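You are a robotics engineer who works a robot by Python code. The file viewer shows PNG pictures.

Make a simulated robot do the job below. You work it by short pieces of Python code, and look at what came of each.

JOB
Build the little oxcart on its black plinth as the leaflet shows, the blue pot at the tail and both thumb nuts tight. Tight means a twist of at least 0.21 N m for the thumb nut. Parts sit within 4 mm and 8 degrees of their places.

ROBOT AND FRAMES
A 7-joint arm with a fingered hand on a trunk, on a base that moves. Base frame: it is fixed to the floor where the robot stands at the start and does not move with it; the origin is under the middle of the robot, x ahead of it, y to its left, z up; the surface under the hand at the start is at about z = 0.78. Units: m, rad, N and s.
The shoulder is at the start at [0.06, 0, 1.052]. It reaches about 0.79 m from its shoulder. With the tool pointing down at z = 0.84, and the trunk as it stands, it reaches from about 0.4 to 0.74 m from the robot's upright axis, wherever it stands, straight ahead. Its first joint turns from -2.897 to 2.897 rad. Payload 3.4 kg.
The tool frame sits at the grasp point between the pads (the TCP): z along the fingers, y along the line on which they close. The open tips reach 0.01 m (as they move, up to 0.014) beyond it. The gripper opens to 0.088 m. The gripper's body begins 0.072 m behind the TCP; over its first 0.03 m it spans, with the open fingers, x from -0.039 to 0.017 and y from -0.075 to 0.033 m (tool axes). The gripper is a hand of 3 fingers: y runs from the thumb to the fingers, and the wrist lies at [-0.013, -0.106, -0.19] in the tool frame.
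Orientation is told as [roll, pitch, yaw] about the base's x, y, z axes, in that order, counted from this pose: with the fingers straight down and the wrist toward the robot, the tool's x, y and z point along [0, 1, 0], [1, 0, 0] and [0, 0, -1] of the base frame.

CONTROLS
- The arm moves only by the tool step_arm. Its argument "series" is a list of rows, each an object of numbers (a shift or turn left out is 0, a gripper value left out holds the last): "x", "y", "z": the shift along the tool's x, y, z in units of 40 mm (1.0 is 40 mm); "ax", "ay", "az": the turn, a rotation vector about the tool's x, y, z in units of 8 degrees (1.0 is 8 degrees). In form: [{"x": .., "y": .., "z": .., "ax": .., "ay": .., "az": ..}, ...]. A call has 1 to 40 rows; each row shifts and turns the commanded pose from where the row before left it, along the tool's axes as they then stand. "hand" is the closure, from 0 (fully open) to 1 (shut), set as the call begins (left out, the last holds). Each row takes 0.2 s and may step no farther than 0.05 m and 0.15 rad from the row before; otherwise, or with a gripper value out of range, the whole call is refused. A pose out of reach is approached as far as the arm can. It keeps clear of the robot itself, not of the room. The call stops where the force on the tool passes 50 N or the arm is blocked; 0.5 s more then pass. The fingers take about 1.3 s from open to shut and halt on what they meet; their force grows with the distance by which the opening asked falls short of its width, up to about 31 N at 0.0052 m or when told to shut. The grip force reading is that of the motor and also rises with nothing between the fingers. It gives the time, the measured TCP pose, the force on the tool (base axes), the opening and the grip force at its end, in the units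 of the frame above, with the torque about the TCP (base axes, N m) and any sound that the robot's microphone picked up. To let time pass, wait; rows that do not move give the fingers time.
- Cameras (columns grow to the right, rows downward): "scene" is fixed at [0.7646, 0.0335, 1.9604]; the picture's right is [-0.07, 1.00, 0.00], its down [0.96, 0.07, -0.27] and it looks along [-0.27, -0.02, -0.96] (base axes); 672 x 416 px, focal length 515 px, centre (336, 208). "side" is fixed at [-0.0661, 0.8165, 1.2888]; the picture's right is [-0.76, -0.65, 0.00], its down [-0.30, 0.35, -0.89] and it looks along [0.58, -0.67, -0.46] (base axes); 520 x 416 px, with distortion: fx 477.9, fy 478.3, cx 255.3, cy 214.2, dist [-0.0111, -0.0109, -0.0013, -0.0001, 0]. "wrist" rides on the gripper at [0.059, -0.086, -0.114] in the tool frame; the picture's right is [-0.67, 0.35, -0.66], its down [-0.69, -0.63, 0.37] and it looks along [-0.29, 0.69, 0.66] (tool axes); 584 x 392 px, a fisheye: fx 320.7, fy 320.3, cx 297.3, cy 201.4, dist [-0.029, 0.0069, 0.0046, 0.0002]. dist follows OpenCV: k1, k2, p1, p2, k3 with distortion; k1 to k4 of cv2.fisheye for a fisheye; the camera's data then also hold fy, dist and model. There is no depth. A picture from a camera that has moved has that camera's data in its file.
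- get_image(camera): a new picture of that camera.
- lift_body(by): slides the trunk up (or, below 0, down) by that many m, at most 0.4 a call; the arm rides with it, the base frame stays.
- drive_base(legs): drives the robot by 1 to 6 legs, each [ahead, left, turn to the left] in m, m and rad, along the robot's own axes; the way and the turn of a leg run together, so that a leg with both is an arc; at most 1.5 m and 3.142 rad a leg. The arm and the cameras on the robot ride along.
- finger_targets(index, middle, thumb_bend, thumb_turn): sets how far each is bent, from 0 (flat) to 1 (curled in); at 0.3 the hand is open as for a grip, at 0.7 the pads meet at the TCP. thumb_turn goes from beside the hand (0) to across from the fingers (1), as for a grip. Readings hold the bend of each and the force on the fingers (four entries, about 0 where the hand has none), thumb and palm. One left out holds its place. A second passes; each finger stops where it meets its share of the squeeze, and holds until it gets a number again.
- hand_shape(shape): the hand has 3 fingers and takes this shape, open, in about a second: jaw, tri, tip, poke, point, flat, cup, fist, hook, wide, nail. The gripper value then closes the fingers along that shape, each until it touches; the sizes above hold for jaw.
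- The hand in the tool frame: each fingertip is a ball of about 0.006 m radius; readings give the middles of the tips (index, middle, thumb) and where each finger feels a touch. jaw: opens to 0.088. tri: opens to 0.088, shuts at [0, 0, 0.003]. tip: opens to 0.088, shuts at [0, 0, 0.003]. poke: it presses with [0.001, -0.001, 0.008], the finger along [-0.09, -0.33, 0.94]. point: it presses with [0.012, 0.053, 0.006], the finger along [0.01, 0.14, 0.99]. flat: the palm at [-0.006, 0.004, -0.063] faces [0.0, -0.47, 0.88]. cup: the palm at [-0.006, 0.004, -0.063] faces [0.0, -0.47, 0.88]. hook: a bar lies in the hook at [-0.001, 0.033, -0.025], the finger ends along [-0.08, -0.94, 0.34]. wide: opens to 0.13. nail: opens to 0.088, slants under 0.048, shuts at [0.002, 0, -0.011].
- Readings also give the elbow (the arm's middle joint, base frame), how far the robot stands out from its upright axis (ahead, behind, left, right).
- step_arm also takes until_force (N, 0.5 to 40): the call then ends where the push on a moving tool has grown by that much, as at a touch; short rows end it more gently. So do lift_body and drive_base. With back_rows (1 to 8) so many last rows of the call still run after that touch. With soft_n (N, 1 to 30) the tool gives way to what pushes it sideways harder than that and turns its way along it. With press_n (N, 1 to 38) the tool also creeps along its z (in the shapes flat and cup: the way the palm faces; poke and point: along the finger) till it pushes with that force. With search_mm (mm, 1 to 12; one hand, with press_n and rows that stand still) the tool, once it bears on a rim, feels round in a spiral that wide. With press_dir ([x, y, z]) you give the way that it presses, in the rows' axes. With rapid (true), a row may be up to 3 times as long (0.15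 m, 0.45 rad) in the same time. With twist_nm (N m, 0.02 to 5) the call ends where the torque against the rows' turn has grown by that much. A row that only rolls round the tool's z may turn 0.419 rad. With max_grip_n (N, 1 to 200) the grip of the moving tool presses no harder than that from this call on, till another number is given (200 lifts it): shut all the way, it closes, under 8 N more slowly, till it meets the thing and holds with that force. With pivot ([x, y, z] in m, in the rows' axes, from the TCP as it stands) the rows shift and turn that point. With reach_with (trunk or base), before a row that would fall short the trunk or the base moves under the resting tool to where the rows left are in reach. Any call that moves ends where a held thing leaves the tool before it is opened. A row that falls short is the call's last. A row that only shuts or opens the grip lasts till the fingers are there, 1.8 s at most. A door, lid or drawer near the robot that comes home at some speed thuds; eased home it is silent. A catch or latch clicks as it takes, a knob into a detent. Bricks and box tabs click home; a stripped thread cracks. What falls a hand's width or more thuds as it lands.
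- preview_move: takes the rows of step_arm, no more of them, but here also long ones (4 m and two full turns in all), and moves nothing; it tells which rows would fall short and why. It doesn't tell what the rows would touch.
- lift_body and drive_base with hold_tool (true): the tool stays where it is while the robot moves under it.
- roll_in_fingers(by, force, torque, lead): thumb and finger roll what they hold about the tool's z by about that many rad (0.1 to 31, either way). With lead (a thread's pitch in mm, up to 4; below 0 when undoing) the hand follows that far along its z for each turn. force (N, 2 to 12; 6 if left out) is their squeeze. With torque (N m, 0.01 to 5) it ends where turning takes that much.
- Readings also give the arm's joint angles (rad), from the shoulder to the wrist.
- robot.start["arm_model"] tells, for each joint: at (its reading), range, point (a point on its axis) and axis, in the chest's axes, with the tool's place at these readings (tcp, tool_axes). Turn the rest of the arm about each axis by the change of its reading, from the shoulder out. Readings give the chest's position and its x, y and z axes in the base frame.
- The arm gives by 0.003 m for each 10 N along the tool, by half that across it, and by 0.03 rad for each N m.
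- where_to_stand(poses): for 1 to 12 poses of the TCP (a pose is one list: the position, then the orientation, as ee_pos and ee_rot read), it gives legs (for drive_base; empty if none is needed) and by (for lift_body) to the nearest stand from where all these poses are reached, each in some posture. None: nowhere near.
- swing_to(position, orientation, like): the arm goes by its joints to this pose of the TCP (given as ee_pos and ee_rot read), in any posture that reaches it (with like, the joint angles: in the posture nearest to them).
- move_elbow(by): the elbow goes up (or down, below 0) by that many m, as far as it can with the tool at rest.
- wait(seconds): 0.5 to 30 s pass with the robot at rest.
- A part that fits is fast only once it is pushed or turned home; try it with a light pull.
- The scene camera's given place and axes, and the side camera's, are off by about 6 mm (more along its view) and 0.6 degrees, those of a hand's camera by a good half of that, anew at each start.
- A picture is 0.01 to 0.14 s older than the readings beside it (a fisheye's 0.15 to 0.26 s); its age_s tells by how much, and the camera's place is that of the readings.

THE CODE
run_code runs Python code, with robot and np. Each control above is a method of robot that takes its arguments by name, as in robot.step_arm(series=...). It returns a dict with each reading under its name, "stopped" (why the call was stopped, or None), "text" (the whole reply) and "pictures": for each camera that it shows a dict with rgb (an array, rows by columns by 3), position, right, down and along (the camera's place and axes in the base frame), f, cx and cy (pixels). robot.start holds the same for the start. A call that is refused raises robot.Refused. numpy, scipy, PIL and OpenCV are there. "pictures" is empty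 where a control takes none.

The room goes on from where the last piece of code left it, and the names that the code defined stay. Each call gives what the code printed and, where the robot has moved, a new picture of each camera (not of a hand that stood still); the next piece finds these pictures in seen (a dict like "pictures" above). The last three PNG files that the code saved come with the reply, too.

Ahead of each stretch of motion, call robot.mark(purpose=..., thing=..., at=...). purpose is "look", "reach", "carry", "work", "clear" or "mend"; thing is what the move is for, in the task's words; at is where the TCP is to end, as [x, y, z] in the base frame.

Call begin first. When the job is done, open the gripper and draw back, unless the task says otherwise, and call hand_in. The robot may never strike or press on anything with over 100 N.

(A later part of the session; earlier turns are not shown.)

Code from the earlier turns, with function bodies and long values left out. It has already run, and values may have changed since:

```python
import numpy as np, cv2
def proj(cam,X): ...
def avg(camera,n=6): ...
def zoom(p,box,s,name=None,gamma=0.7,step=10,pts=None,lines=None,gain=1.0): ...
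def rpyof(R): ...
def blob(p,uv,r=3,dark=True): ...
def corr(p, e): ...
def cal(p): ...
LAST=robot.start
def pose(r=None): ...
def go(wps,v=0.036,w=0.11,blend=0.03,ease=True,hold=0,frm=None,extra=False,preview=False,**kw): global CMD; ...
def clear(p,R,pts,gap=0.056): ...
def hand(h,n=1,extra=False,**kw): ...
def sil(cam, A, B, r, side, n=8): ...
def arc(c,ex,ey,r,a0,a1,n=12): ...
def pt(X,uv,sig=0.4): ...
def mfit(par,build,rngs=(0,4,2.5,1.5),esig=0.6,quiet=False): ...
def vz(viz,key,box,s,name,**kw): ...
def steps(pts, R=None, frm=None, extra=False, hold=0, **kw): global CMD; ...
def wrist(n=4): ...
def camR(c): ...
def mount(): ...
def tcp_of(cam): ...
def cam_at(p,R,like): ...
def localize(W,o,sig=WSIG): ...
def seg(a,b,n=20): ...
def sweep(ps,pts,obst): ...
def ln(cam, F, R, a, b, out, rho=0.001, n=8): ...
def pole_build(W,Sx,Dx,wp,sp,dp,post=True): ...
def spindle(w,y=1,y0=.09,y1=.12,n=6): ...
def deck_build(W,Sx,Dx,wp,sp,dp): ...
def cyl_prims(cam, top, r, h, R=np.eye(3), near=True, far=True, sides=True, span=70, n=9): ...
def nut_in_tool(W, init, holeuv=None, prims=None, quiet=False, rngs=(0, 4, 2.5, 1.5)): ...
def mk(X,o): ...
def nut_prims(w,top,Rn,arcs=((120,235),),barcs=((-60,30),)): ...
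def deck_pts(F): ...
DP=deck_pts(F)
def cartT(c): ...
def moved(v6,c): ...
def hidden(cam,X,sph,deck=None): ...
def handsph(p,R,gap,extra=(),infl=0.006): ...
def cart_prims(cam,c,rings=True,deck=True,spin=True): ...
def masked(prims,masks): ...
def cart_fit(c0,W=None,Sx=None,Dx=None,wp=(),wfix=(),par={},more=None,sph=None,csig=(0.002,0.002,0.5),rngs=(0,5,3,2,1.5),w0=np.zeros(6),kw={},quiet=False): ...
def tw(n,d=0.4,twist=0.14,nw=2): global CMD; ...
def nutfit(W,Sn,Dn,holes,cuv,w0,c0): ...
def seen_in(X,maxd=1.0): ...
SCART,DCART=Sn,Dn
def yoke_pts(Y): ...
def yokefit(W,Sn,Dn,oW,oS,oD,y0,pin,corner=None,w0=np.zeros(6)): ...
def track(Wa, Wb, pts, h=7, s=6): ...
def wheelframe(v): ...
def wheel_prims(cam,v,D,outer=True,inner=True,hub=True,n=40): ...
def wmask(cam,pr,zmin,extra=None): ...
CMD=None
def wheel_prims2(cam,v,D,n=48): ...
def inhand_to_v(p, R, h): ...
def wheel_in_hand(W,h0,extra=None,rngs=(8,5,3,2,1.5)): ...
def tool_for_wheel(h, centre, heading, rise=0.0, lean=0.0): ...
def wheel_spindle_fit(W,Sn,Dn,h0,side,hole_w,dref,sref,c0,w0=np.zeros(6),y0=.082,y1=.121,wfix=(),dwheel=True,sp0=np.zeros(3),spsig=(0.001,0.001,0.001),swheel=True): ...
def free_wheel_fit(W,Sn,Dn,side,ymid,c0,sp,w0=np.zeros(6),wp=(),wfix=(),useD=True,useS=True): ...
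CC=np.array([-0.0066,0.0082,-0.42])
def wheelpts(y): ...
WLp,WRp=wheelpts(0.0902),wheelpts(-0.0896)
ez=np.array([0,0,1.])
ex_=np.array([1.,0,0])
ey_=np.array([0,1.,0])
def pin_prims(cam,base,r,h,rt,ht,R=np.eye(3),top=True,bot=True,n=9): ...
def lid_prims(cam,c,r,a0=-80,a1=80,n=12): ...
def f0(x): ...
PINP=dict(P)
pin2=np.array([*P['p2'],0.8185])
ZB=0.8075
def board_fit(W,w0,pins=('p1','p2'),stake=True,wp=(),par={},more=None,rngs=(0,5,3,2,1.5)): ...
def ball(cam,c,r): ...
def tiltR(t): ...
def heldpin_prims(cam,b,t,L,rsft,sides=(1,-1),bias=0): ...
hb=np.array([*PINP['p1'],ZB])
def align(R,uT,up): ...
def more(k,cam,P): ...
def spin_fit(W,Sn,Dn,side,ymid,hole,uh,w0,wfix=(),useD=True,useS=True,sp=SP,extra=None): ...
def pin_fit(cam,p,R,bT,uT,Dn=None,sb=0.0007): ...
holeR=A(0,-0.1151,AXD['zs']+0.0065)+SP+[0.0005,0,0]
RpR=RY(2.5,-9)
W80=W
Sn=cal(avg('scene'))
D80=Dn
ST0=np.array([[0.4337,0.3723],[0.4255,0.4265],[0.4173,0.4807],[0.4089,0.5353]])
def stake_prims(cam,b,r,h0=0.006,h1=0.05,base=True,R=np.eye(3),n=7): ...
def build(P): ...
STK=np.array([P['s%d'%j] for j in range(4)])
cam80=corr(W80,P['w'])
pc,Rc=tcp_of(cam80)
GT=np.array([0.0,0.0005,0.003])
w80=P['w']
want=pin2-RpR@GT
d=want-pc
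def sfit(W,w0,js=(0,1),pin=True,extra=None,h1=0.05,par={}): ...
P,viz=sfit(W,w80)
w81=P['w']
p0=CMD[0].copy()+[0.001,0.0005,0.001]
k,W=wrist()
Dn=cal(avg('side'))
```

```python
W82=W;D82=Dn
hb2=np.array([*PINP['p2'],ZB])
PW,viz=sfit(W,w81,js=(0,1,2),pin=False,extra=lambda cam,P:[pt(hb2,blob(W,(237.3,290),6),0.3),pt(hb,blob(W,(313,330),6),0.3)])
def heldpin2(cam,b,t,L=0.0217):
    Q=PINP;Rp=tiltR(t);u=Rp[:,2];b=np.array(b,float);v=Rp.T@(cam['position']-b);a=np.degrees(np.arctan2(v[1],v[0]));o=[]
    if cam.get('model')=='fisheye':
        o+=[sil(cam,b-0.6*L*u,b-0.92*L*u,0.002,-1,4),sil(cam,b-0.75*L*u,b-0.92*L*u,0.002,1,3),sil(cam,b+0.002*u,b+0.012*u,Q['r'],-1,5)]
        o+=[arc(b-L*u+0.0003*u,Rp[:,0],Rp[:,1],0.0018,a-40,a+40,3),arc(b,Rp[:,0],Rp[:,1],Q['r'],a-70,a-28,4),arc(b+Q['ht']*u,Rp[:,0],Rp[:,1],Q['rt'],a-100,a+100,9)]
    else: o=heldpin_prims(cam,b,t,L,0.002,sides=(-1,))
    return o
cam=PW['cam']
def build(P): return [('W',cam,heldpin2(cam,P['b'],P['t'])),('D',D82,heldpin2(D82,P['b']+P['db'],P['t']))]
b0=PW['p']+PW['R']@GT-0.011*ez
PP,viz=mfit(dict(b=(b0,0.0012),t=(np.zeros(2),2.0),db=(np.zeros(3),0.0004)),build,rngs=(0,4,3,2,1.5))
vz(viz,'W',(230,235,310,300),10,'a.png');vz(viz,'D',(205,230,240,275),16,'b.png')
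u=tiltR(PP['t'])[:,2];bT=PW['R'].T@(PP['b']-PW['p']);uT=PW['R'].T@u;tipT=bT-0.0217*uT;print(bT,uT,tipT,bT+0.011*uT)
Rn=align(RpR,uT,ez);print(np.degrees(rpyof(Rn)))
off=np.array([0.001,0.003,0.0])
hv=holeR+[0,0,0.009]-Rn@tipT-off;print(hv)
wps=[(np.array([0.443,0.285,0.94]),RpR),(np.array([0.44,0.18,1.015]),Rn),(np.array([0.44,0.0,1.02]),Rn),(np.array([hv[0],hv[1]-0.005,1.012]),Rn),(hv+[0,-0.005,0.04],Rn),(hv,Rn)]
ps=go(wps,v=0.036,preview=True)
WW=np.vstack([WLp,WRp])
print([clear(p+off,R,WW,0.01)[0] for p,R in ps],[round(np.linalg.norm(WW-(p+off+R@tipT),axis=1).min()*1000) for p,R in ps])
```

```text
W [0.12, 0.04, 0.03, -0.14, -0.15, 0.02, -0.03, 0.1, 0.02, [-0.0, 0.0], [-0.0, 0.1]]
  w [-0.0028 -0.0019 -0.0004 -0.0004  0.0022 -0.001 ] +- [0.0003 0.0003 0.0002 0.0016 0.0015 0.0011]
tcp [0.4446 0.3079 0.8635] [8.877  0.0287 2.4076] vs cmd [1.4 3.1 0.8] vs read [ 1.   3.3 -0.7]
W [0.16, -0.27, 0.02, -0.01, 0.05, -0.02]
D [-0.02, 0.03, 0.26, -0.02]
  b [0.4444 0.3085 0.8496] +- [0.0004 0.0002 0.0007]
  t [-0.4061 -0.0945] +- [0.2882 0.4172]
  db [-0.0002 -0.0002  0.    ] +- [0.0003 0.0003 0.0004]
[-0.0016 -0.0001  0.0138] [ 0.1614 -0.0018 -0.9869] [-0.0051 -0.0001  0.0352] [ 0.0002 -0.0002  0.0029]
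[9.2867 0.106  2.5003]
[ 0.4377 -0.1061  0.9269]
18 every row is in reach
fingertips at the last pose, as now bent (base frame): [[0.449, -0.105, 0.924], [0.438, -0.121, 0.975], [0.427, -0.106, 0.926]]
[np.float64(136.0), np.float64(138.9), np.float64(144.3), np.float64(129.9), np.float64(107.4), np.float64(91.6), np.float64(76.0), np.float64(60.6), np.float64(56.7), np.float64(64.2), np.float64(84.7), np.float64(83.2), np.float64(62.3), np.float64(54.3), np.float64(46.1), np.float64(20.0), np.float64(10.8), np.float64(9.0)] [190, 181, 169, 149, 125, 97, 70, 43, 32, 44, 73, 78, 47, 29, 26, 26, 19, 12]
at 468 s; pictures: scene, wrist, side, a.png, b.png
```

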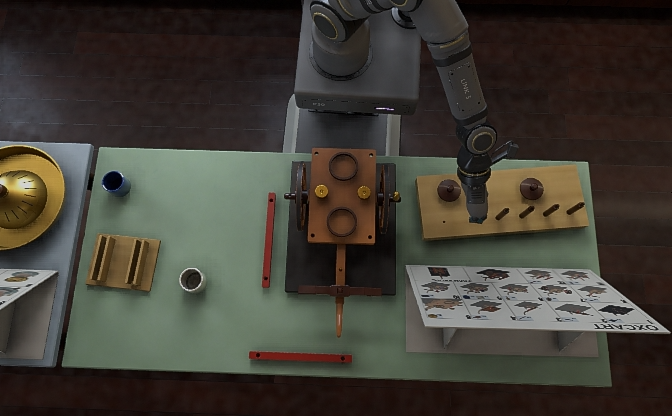

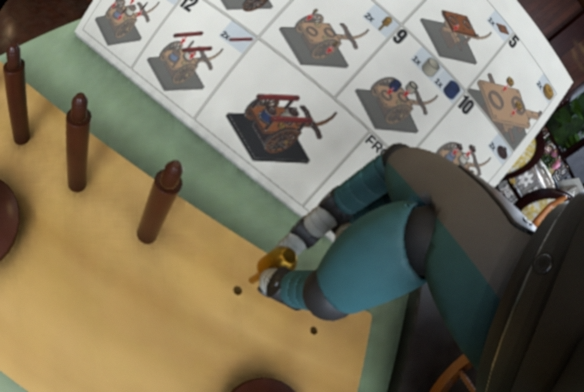

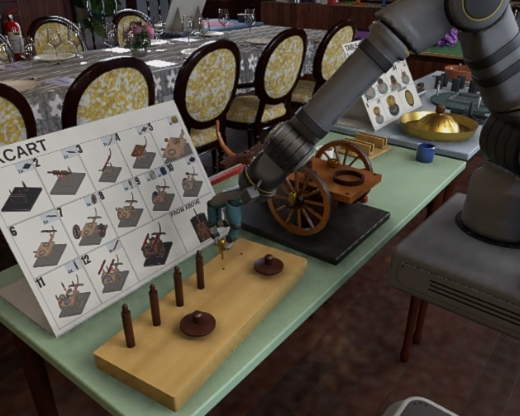

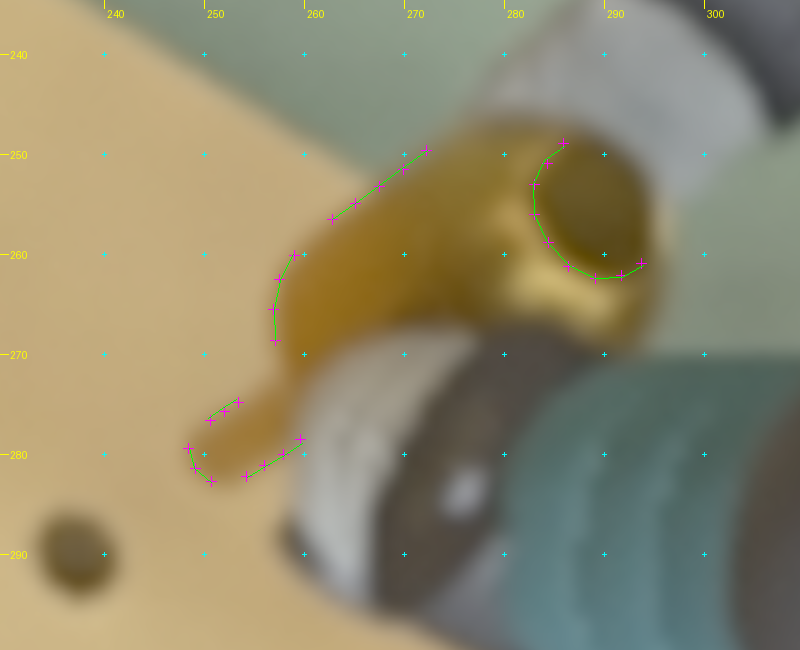

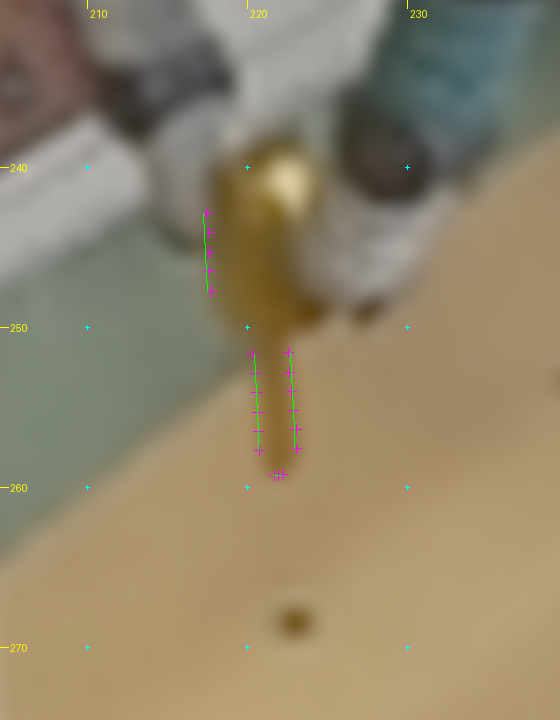

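```python
r=go(wps,v=0.033,hold=2)
k,W=wrist(6);print(k,LAST['fingertips'],LAST.get('touch'))
Dn=cal(avg('side'));Sn=cal(avg('scene'))
zoom(W,(200,230,310,330),8,'a.png',step=10,gamma=0.55,pts=proj(W,holeR));print(proj(W,holeR),proj(Dn,holeR),proj(Sn,holeR))
u0,v0=proj(Sn,holeR)[0].astype(int);zoom(Sn,(u0-25,v0-25,u0+25,v0+25),14,'c.png',step=10,gamma=0.6)
```

```text
t 473.0 stop None pos [0.4402, -0.1051, 0.9283] rpy [9.05 0.   2.52] F [-0.1, -0.8, -0.3] T [0.0, -0.01, 0.0] gap 0.0076 grip 3.9 q [-1.21 -0.39 -1.6   2.32  0.12  0.3  -0.6 ]
  rows 21 err mm [2.5 1.  1.4] deg [-0.23 -0.12  0.02]
W83 [[0.0019, 0.01, 0.0038], [-0.0066, -0.0038, -0.0463], [0.0012, -0.0119, 0.0019]] [[0.0013, 0.0062, 0.0038], None, [0.0018, -0.0079, 0.0032]]
[[241.2707 279.6135]] [[347.1829 165.8187]] [[289.4922 194.8436]]
at 473 s; pictures: scene, wrist, side, a.png, c.png
```

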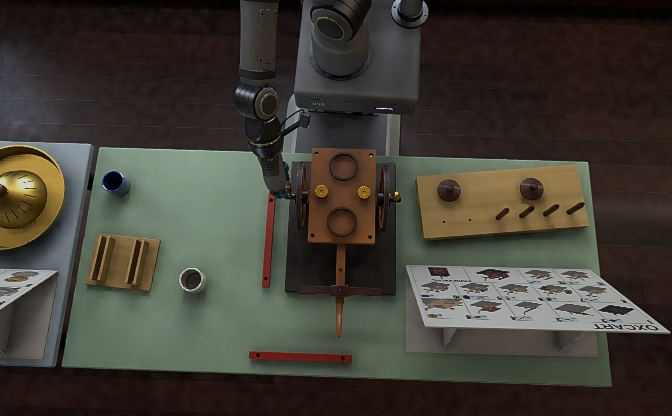

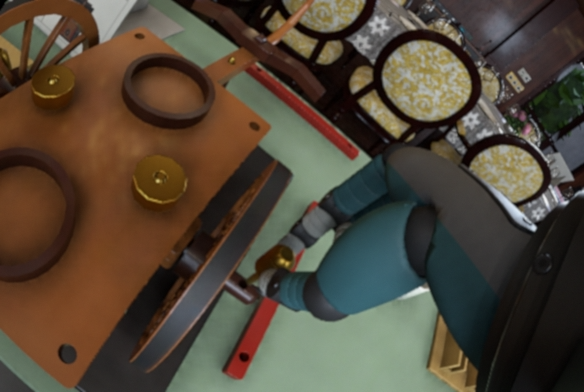

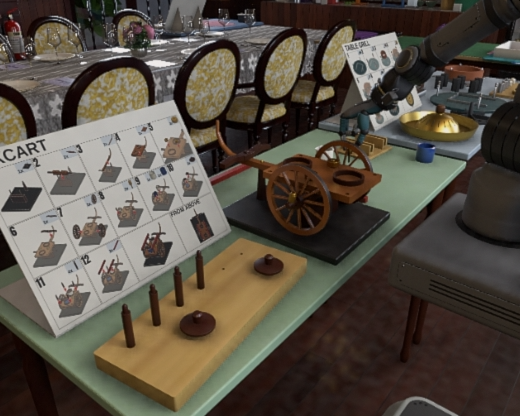

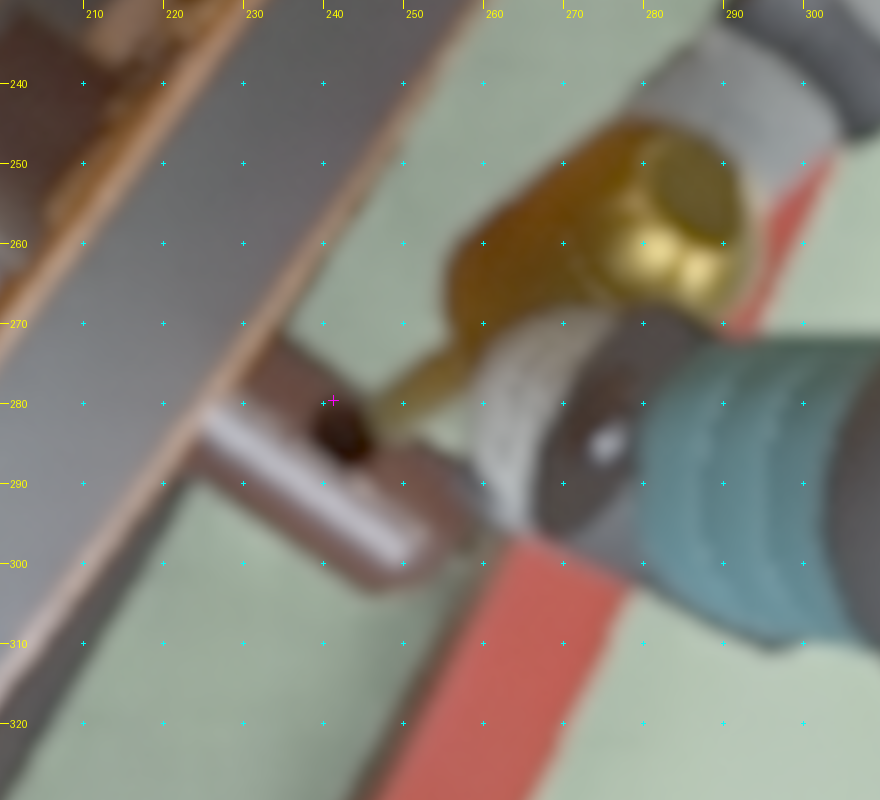

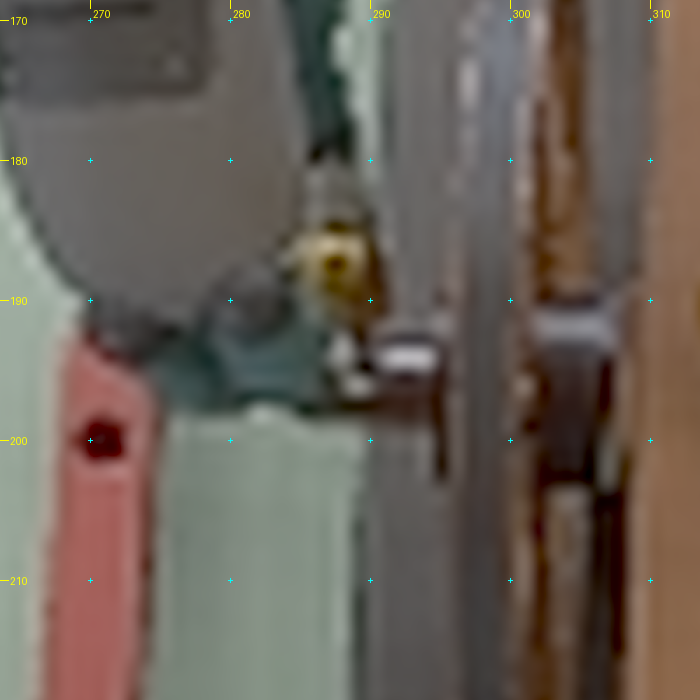

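```python
print(LAST['text'])
W83=W;S83=Sn;D83=Dn
uh=blob(W,(242.3,283.3),6);print(uh)
T_,Rz_=cartT(CC)
print({n:(np.round(T_(X),4),np.round(proj(W,T_(X))[0],1)) for n,X in DP.items()})
u1=blob(W,(67,353),11);u3=blob(W,(255,126),7);u4=blob(W,(140,35.5),6);print(u1,u3,u4)
P,viz=cart_fit(CC,W,Sn,Dn,wp=[(DP['1'],u1,0.7),(DP['3'],u3,0.7),(DP['4'],u4,0.7)],par=dict(h=(np.zeros(3),np.array([0.001,0.001,0.0004]))),more=lambda k,cam,P:[pt(holeR+P['h'],uh,0.3)] if k=='W' else [],csig=(0.0005,0.0005,0.1),w0=np.array([-0.002,-0.002,0,0,0,0]),kw=dict(spin=False))
vz(viz,'W',(0,0,420,392),2.5,'a.png')
```

```text
time_s: 473.0
ee_pos: [0.4402, -0.1051, 0.9283]
ee_rot: [0.158, 0.0, 0.044]
contact_force: [-0.1, -0.8, -0.3]
mean force: [0.23, -0.04, -0.51]
torque: [0.0, -0.01, 0.0]
finger_gap: 0.0076
grip_force: 3.9
shape: tip
bend: [0.65, 0.99, 0.65, 1.0]
finger forces: [3.3, 0.0, 0.0, 0.0, 3.1, 0.0]
fingertips: [[0.0019, 0.01, 0.0038], [-0.0066, -0.0038, -0.0463], [0.0012, -0.0119, 0.0019]]
touch: [[0.0013, 0.0062, 0.0038], -, [0.0018, -0.0079, 0.0032]]
joint angles: [-1.211, -0.394, -1.599, 2.32, 0.124, 0.297, -0.595]
elbow: [0.0811, -0.1258, 1.2903]
joints allow a turn about the tool's z of: [0.349, -3.316]
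trunk travel left (down, up): [-0.521, 0.069]
robot x, y, heading: [0.0217, -0.0207, -0.001]
stands out: [0.454, 0.253, 0.263, 0.262]
chest position: [0.0212, -0.0193, 1.0481]
chest axes: [[1.0, 0.0004, 0.0006], [-0.0004, 1.0, -0.0002], [-0.0006, 0.0002, 1.0]]
(np.float64(242.5), np.float64(283.5))
{'poleA': (array([0.5136, 0.3224, 0.7933]), array([ 9.6, 20.3])), 'poleB': (array([0.5082, 0.4825, 0.7933]), array([-27.1, -18.4])), 'nut1': (array([0.3867, 0.3917, 0.8224]), array([-92.7,  17.3])), 'nut2': (array([0.3184, 0.5446, 0.8224]), array([-152.9,   -4.6])), 'dk1': (array([ 0.3654, -0.3763,  0.7925]), array([384.5, 485.4])), 'dk2': (array([ 0.3614, -0.2564,  0.7925]), array([301.5, 463.1])), 'dk3': (array([ 0.5495, -0.3703,  0.7925]), array([420.7, 350. ])), 'dk4': (array([ 0.5455, -0.2501,  0.7925]), array([359.4, 306.9])), 'dkR': (array([ 0.457 , -0.3582,  0.7925]), array([398.5, 411.5])), 'dkL': (array([ 0.4536, -0.2683,  0.7924]), array([345. , 386.1])), 'r1a': (array([ 0.419 , -0.1476,  0.7923]), array([230.3, 356.7])), 'r1b': (array([ 0.6036, -0.1413,  0.7923]), array([306.8, 213.1])), 'r2a': (array([ 0.7713, -0.1405,  0.7924]), array([345.9, 144.1])), 'axR': (array([ 0.7358, -0.4207,  0.8063]), array([459.4, 264.4])), 'axL': (array([ 0.7217, -0.3321,  0.8062]), array([429.4, 239.3])), 'r2b': (array([0.765 , 0.0439, 0.7923]), array([254.1,  67.1])), 'yoke': (array([ 0.6858, -0.2197,  0.7898]), array([369.1, 212.8])), 'sLt': (array([0.4319, 0.0577, 0.9198]), array([53.5, 73.1])), 'sLb': (array([0.4319, 0.0577, 0.8616]), array([ 54.1, 137.1])), 'sRt': (array([ 0.4358, -0.0323,  0.9198]), array([160.1, 169.9])), 'sRb': (array([ 0.4359, -0.0322,  0.8617]), array([142.4, 220. ])), 'post': (array([0.5932, 0.0205, 0.8949]), array([232.6,  54.8])), 'bd1': (array([0.3419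, 0.1903, 0.8071]), array([-82.9, 143.5])), 'bd2': (array([0.4893, 0.2113, 0.8071]), array([27.3, 58.6])), 'bd3': (array([0.4346, 0.5873, 0.8071]), array([-82.9, -32.1])), 'bd4': (array([0.2871, 0.5659, 0.8071]), array([-170.5,    8.7])), 'leaf': (array([0.5504, 0.1736, 0.7832]), array([83.9, 69.9])), 'pl1': (array([ 0.3281, -0.1154,  0.7954]), array([140.9, 424.8])), 'pl2': (array([0.3157, 0.1299, 0.7953]), array([-76.6, 214. ])), 'pl3': (array([0.6256, 0.1458, 0.7954]), array([143.7,  53.1])), 'pl4': (array([ 0.6372, -0.1007,  0.7954]), array([293.2, 172.5])), 'st1t': (array([0.4298, 0.3795, 0.8806]), array([-65.2, -35.5])), 'st2t': (array([0.4219, 0.4338, 0.8806]), array([-79.4, -46.3])), 'st3t': (array([0.4142, 0.4881, 0.8806]), array([-91.6, -55.8])), 'st4t': (array([0.4062, 0.5427, 0.8806]), array([-102.4,  -64.1])), 'pin1t': (array([0.4472, 0.2561, 0.8262]), array([-20.3,  41.5])), 'pin2t': (array([0.439 , 0.3153, 0.8262]), array([-41.4,  22.3])), 'lid1t': (array([0.3755, 0.2654, 0.8367]), array([-82.9,  59.9])), 'lid2t': (array([0.358 , 0.4552, 0.8366]), array([-122.9,   -2.3])), 'poletip': (array([0.5183, 0.1892, 0.869 ]), array([62. , 10.4])), 'tab1': (array([ 0.3072, -0.5874,  0.7785]), array([449.2, 533.7])), 'tab2': (array([ 0.8245, -0.5729,  0.7785]), array([485.9, 277.5])), 'ax2R': (array([ 0.7287, -0.4737,  0.8062]), array([474. , 283.7])), 'spR': (array([ 0.4384, -0.1039,  0.8825]), array([243.1, 281.2])), 'spL': (array([0.4285, 0.1261, 0.8825]), array([ 6.5, 67. ])), 'ax2L': (array([ 0.715 , -0.3837,  0.8062]), array([447.2, 261.1])), 'leaf2': (array([0.5325, 0.5942, 0.7823]), array([-31. , -36.8])), '1': (array([ 0.3442, -0.0505,  0.904 ]), array([ 60.7, 346.4])), '2': (array([0.3398, 0.0695, 0.904 ]), array([-81.9, 169.5])), '3': (array([ 0.5283, -0.0437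,  0.904 ]), array([254.2, 122.2])), '4': (array([0.5239, 0.0762, 0.904 ]), array([140.2,  32.3])), 'L': (array([0.4324, 0.0579, 0.904 ]), array([53.6, 92.4])), 'R': (array([ 0.4357, -0.0321,  0.904 ]), array([153.6, 186.2]))}
(np.float64(66.3), np.float64(353.45)) (np.float64(254.16), np.float64(125.95)) (np.float64(138.8), np.float64(35.79))
W [-0.68, -0.23, 0.48, -0.26, -0.05, 0.17, 0.18, -0.81, -0.24, [-0.0, -0.5], [0.6, -0.4], [0.7, -0.0], [0.0, -0.0]]
S [0.08, 0.24, 0.06, -0.06, 0.24, -0.24, 0.22, -0.96, -0.73, -0.8]
D [-0.19, -0.3, -0.6, 0.55, -0.51, 0.02, 0.03, -0.05]
  c [-0.0065  0.008  -0.2815] +- [0.0002 0.0001 0.0684]
  h [-0.0002  0.0003 -0.    ] +- [0.0004 0.0003 0.0004]
  w [-0.0007 -0.003  -0.0008 -0.0028  0.0005  0.0054] +- [0.0003 0.0003 0.0002 0.0012 0.0014 0.0014]
tcp [ 0.4382 -0.1038  0.9286] [9.18 0.18 2.2 ] vs cmd [0.5 2.4 1.7] vs read [-2.   1.3  0.3]
at 473 s; pictures: a.png
```

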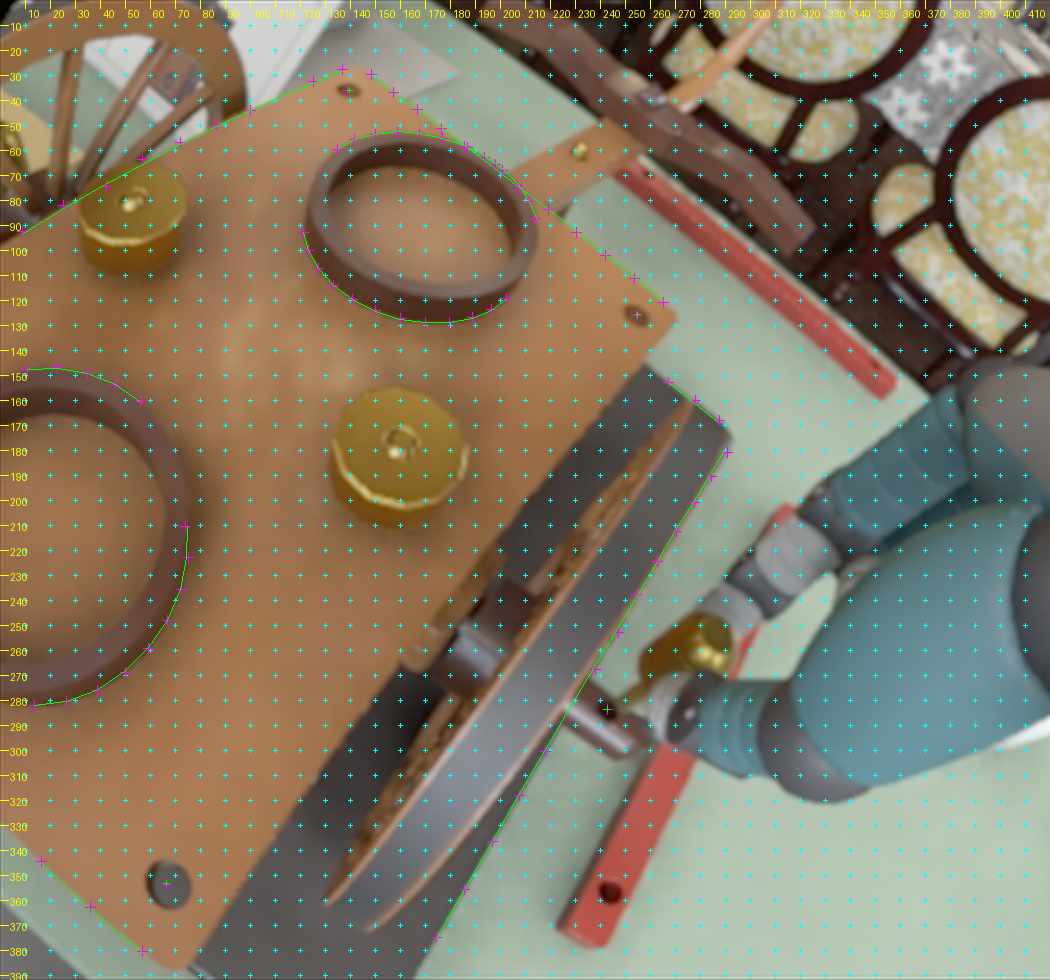

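```python
PR0=P;cam=P['cam']
def pin_fit2(cam,p,R,bT,uT,sb=0.0008,shaft=True):
    b0=p+R@bT;u0=R@uT;t0=np.degrees([-u0[1],u0[0]])
    def build(Q):
        o=heldpin2(cam,Q['b'],Q['t']);o=[o[i] for i in ((0,1,2,4,5) if shaft else (2,4,5))]
        g=Q['b']+0.011*tiltR(Q['t'])[:,2]
        return [('W',cam,o)]
    Q,viz=mfit(dict(b=(b0,np.array([0.0005,0.0012,0.0004])),t=(t0,np.array([1.5,0.7]))),build,rngs=(0,4,3,2,1.5))
    u=tiltR(Q['t'])[:,2];Q['tip']=Q['b']-0.0217*u;Q['bT']=R.T@(Q['b']-p);Q['uT']=R.T@u;Q['tipT']=R.T@(Q['tip']-p)
    print('tip',Q['tip'],'tipT',Q['tipT'],'grip',Q['bT']+0.011*Q['uT'],'tilt',Q['t']);return Q,viz
Q,viz2=pin_fit2(cam,P['p'],P['R'],bT+[0.001,0,0],uT)
vz(viz2,'W',(230,235,310,300),11,'b.png',gamma=0.55)
print('hole',holeR+P['h'],'hole-tip',(holeR+P['h']-Q['tip'])*1000)
u=tiltR(Q['t'])[:,2]
zoom(Sn,(275,175,300,205),25,'c.png',gamma=0.6,pts=proj(Sn,np.array([Q['b']+0.0197*u,Q['b'],Q['tip'],holeR+P['h']])),step=5)
```

```text
W [0.18, -0.32, 0.06, 0.35, -0.26]
  b [ 0.4377 -0.1021  0.9148] +- [0.0003 0.0001 0.0004]
  t [-0.6745  0.5372] +- [0.3392 0.5471]
tip [ 0.4375 -0.1024  0.8931] tipT [-0.0043 -0.0006  0.0353] grip [ 0.0013 -0.0004  0.003 ] tilt [-0.6745  0.5372]
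hole [ 0.4384 -0.1022  0.8823] hole-tip [  0.8547   0.1175 -10.7868]
at 473 s; pictures: b.png, c.png
```

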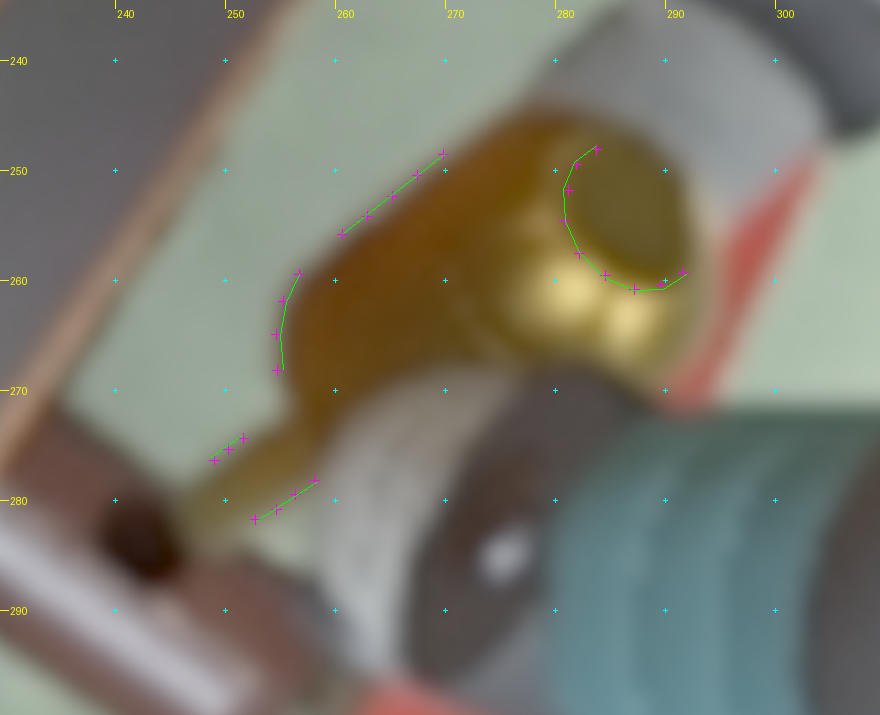

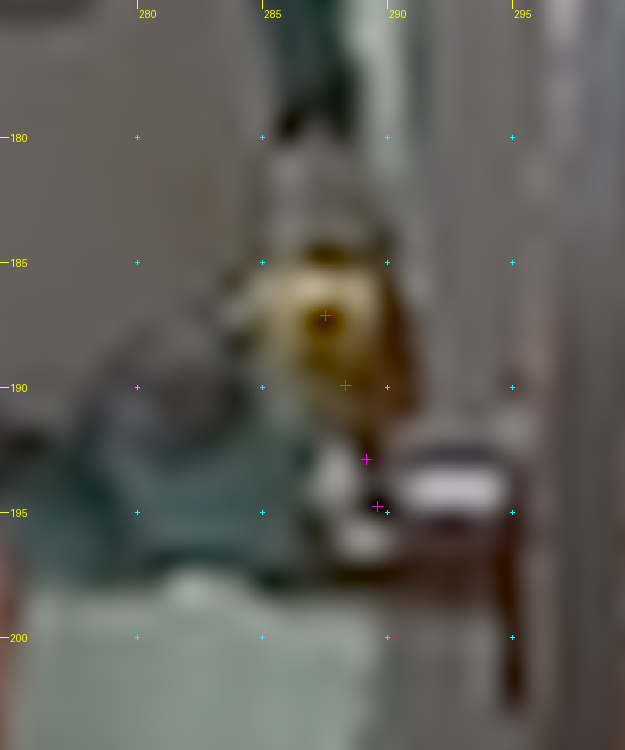

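```python
p0=CMD[0].copy();QR0=Q;rd0=pose()[0]
r=steps([p0+[0.0009,0.0001,-0.004],p0+[0.0009,0.0001,-0.008]],hold=2,until_force=3.0)
print('moved',(pose()[0]-rd0)*1000)
k,W=wrist(6);print(k,LAST['fingertips'],LAST.get('touch'))
zoom(W,(220,240,300,310),11,'a.png',step=10,gamma=0.55)
tr=track(W83,W,{'1':u1,'3':u3,'4':u4,'hl':(226,282),'end':(249,299)},s=12);print(tr)
P,viz=cart_fit(PR0['c'],W,None,None,wp=[(DP[n],tr[n],0.7) for n in '134'],csig=(0.00001,0.00001,0.001),w0=PR0['w'],kw=dict(spin=False),quiet=True)
Q,viz2=pin_fit2(P['cam'],P['p'],P['R'],QR0['bT'],QR0['uT'])
hR=holeR+PR0['h'];print('hole-tip',(hR-Q['tip'])*1000,proj(P['cam'],hR),proj(P['cam'],Q['tip']))
```

```text
t 474.0 stop None pos [0.4408, -0.1066, 0.9194] rpy [ 9.05 -0.06  2.41] F [-0.3, -0.3, -0.2] T [-0.01, -0.02, 0.0] gap 0.0076 grip 3.6 q [-1.28 -0.41 -1.67  2.32  0.11  0.27 -0.6 ]
  err mm [ 2.2 -0.6  0.5] ff [3.3, 0.1, 0.1, 0.0, 3.1, 0.1] meanF [0.78, 0.08, -0.29]
moved [ 0.6 -1.5 -8.9]
W84 [[0.0019, 0.01, 0.0038], [-0.0066, -0.0038, -0.0463], [0.0012, -0.0119, 0.0019]] [[0.0009, 0.0061, 0.0044], None, [0.0018, -0.0085, 0.0037]]
{'1': (np.float64(60.3), np.float64(356.7)), '3': (np.float64(257.66), np.float64(120.2)), '4': (np.float64(139.3), np.float64(28.54)), 'hl': (np.float64(229.75), np.float64(282.0)), 'end': (np.float64(253.0), np.float64(299.25))}
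tcp [ 0.4404 -0.1039  0.9206] [9.19 0.17 2.13] vs cmd [1.8 2.1 1.7] vs read [-0.4  2.7  1.2]
W [0.21, -0.23, 0.07, 0.24, -0.17]
  b [ 0.4398 -0.1022  0.9068] +- [0.0003 0.0001 0.0004]
  t [-0.6413  0.8632] +- [0.3526 0.5461]
tip [ 0.4395 -0.1025  0.8851] tipT [-0.0042 -0.0008  0.0353] grip [ 0.0014 -0.0004  0.0031] tilt [-0.6413  0.8632]
hole-tip [-1.11    0.225  -2.8121] [[246.0657 282.651 ]] [[249.3352 280.1405]]
at 474 s; pictures: scene, wrist, side, a.png
```

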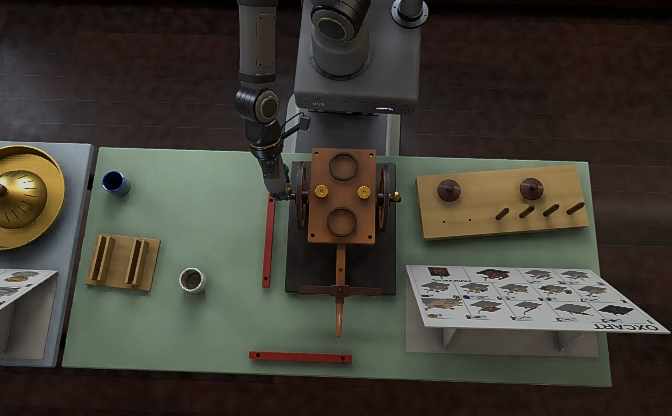

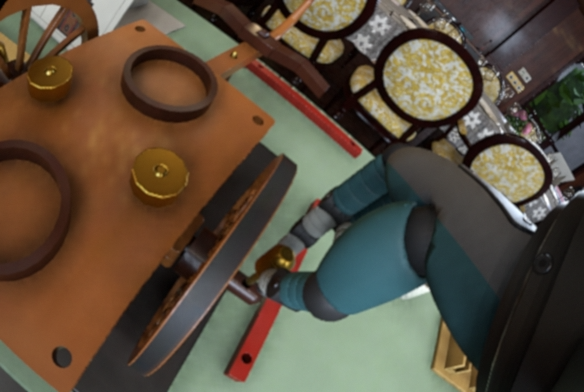

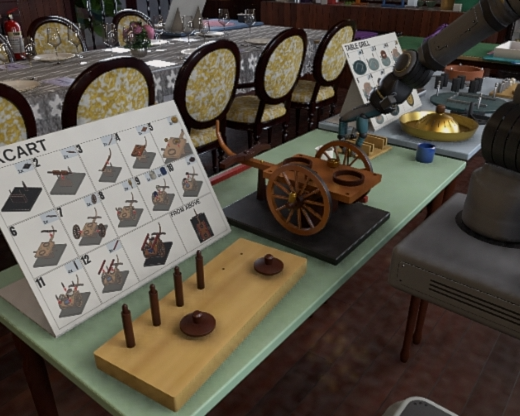

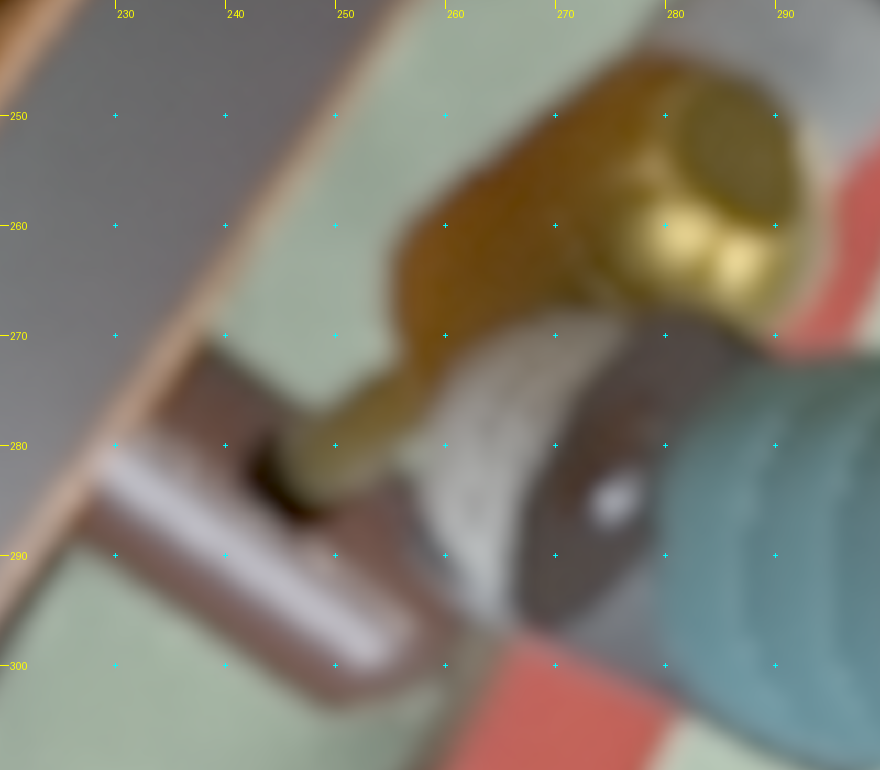

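```python
W84=W;PR1=P;p0=CMD[0].copy()+[-0.0008,0.0001,0]
r=steps([p0+[0,0,-z] for z in (0.0007,0.0017,0.0027,0.0037,0.0047,0.006,0.0075,0.009)],hold=2,until_force=2.8)
k,W=wrist(6);print(k,LAST['fingertips'],LAST.get('touch'))
zoom(W,(220,240,300,310),11,'a.png',step=10,gamma=0.55)
```

```text
t 476.2 stop None pos [0.4394, -0.1062, 0.9103] rpy [ 9.05 -0.06  2.41] F [0.0, 0.7, 0.3] T [0.0, 0.02, 0.01] gap 0.0073 grip 3.6 q [-1.32 -0.42 -1.72  2.33  0.1   0.24 -0.6 ]
  err mm [ 1.6 -0.3  0.4] ff [3.4, 0.0, 0.0, 0.0, 3.1, 0.1] meanF [-0.21, 0.14, -0.28]
W85 [[0.0019, 0.01, 0.0038], [-0.0074, -0.0029, -0.0461], [-0.0006, -0.0119, 0.0029]] [[0.0004, 0.0056, 0.0033], None, [0.0021, -0.0081, 0.003]]
at 476 s; pictures: scene, wrist, side, a.png
```

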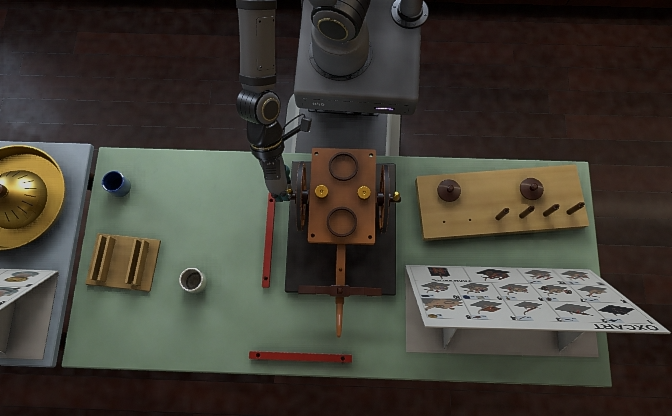

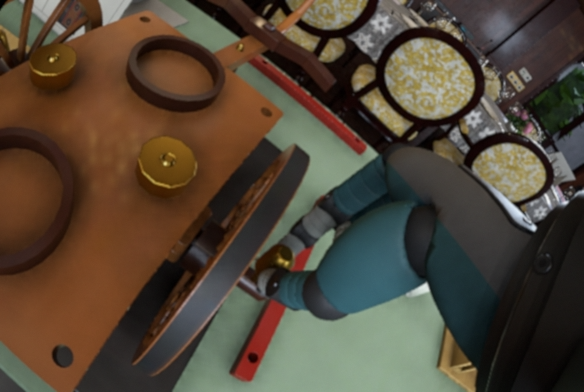

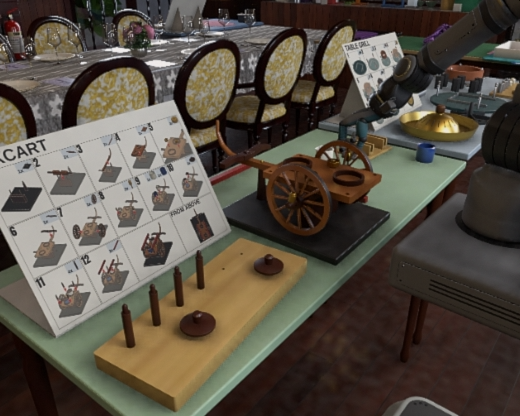

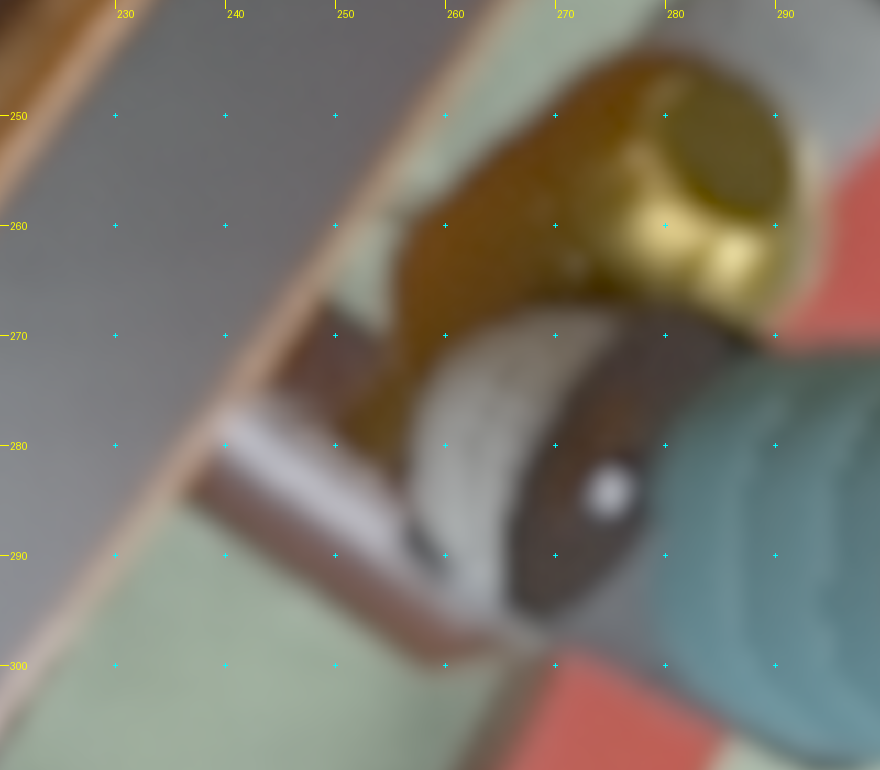

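```python
p0=CMD[0].copy()
r=steps([p0+[0,0,-z] for z in (0.003,0.006,0.009,0.0115,0.0135,0.0148,0.0158)],hold=2,until_force=2.8)
k,W=wrist(6);print(k,LAST['fingertips'],LAST.get('touch'))
zoom(W,(220,230,310,310),10,'a.png',step=10,gamma=0.55)
Sn=cal(avg('scene'))
for nm,uv in (('w',(192,280)),('b',(116,183))):
    zoom(Sn,(uv[0]-25,uv[1]-25,uv[0]+25,uv[1]+25),14,nm+'.png',gamma=0.7,step=10)
```

```text
t 478.2 stop None pos [0.4403, -0.1057, 0.8961] rpy [ 9.05 -0.06  2.41] F [-0.7, 0.0, 0.6] T [0.04, -0.01, 0.03] gap 0.0072 grip 3.9 q [-1.41 -0.45 -1.82  2.34  0.08  0.19 -0.61]
  err mm [2.5 0.2 2. ] ff [3.4, 0.1, 0.0, 0.1, 4.0, 0.0] meanF [-0.33, -1.0, 1.48]
W86 [[0.0004, 0.0088, 0.0042], [-0.0074, -0.0029, -0.0461], [-0.0006, -0.0119, 0.0029]] [[0.0019, 0.0061, 0.0036], None, [0.0023, -0.0081, 0.0032]]
at 478 s; pictures: scene, wrist, side, a.png, w.png, b.png
```

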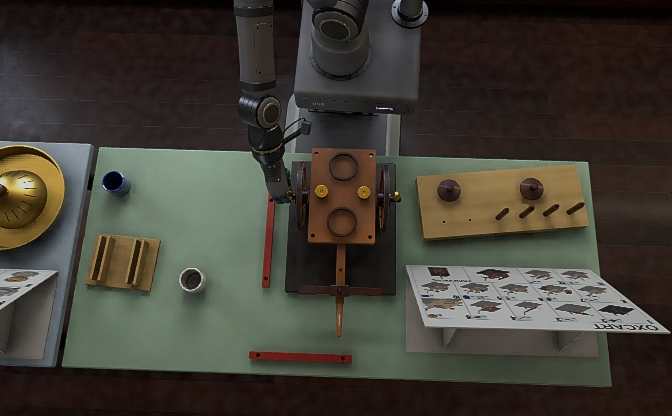

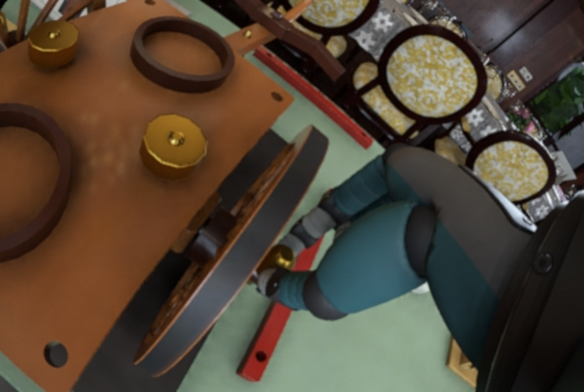

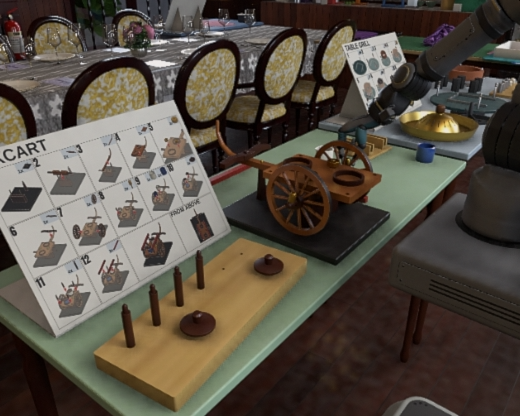

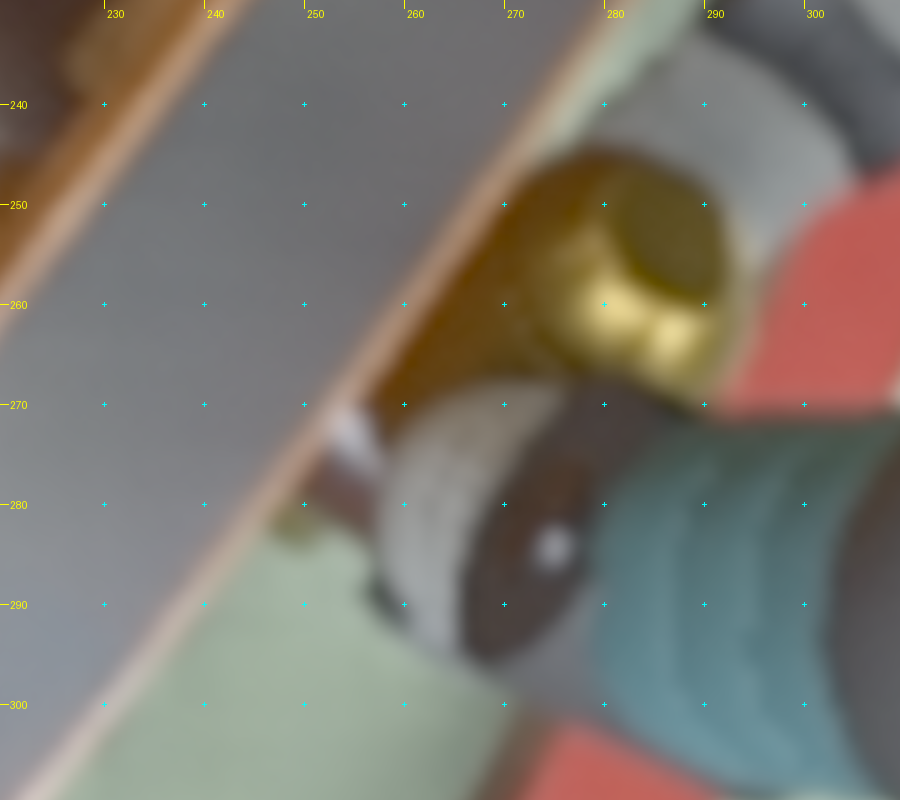

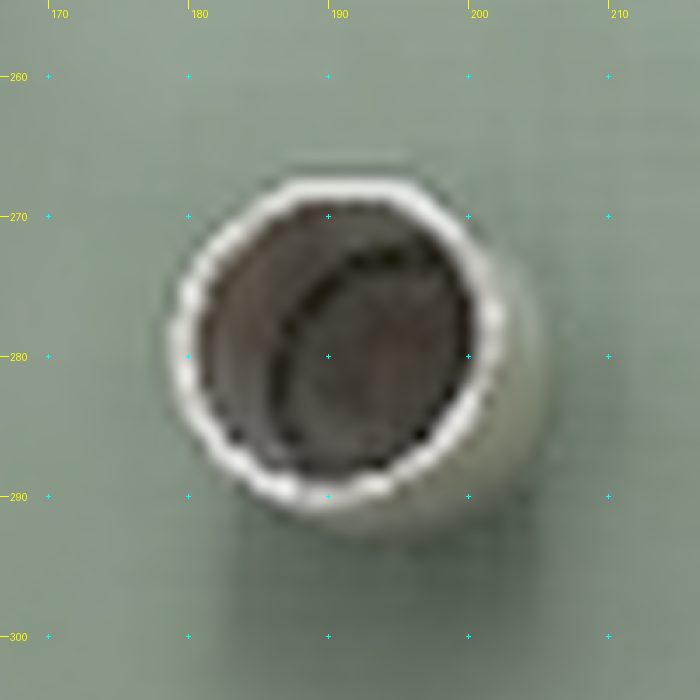

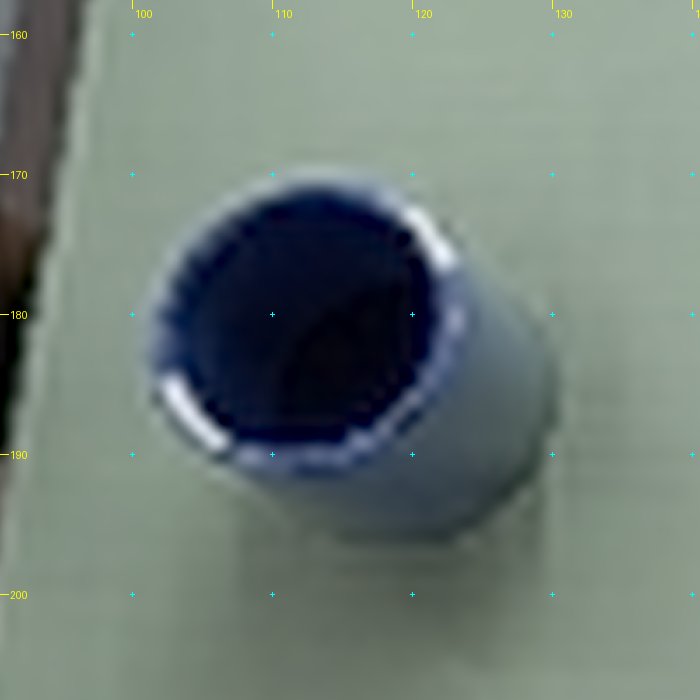

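```python
S86=Sn;D86=cal(avg('side'))
def pot_prims(cam,c,z0,r,h,R=np.eye(3),full=True,bot=True,sides=True,span=75):
    b=np.array([c[0],c[1],z0]);u=R[:,2];top=b+h*u;v=R.T@(cam['position']-top);a=np.degrees(np.arctan2(v[1],v[0]))
    o=[arc(top,R[:,0],R[:,1],r,a+180-span,a+180+span,11)]
    if bot: o.append(arc(b,R[:,0],R[:,1],r,a-70,a+70,11))
    if sides: o+=[sil(cam,b+0.2*h*u,b+0.85*h*u,r,s,4) for s in (1,-1)]
    return o
def build(P):
    return [('S',S86,pot_prims(S86,P['b'],0.779,P['r'],P['h'])+pot_prims(S86,P['w'],0.779,P['r'],P['h'])),('D',D86,pot_prims(D86,P['b'],0.779,P['r'],P['h']))]
P,viz=mfit(dict(b=(np.array([0.4186,-0.5245]),0.004),w=(np.array([0.631,-0.307]),0.004),r=(0.026,0.002),h=(0.046,0.004)),build,rngs=(0,3,2,2,1.5))
vz(viz,'S',(95,160,215,300),7,'a.png');vz(viz,'D',(405,130,450,175),14,'b.png')
POT=P
```

```text
S [0.74, 0.38, -0.82, 0.82, -0.2, -0.41, -0.47, -0.42]
D [-0.27, 0.1, 0.09, -0.32]
  b [ 0.4177 -0.5235] +- [0.0003 0.0005]
  w [ 0.6312 -0.3085] +- [0.0004 0.0004]
  r 0.0234 +- 0.0002
  h 0.0436 +- 0.0007
at 478 s; pictures: a.png, b.png
```

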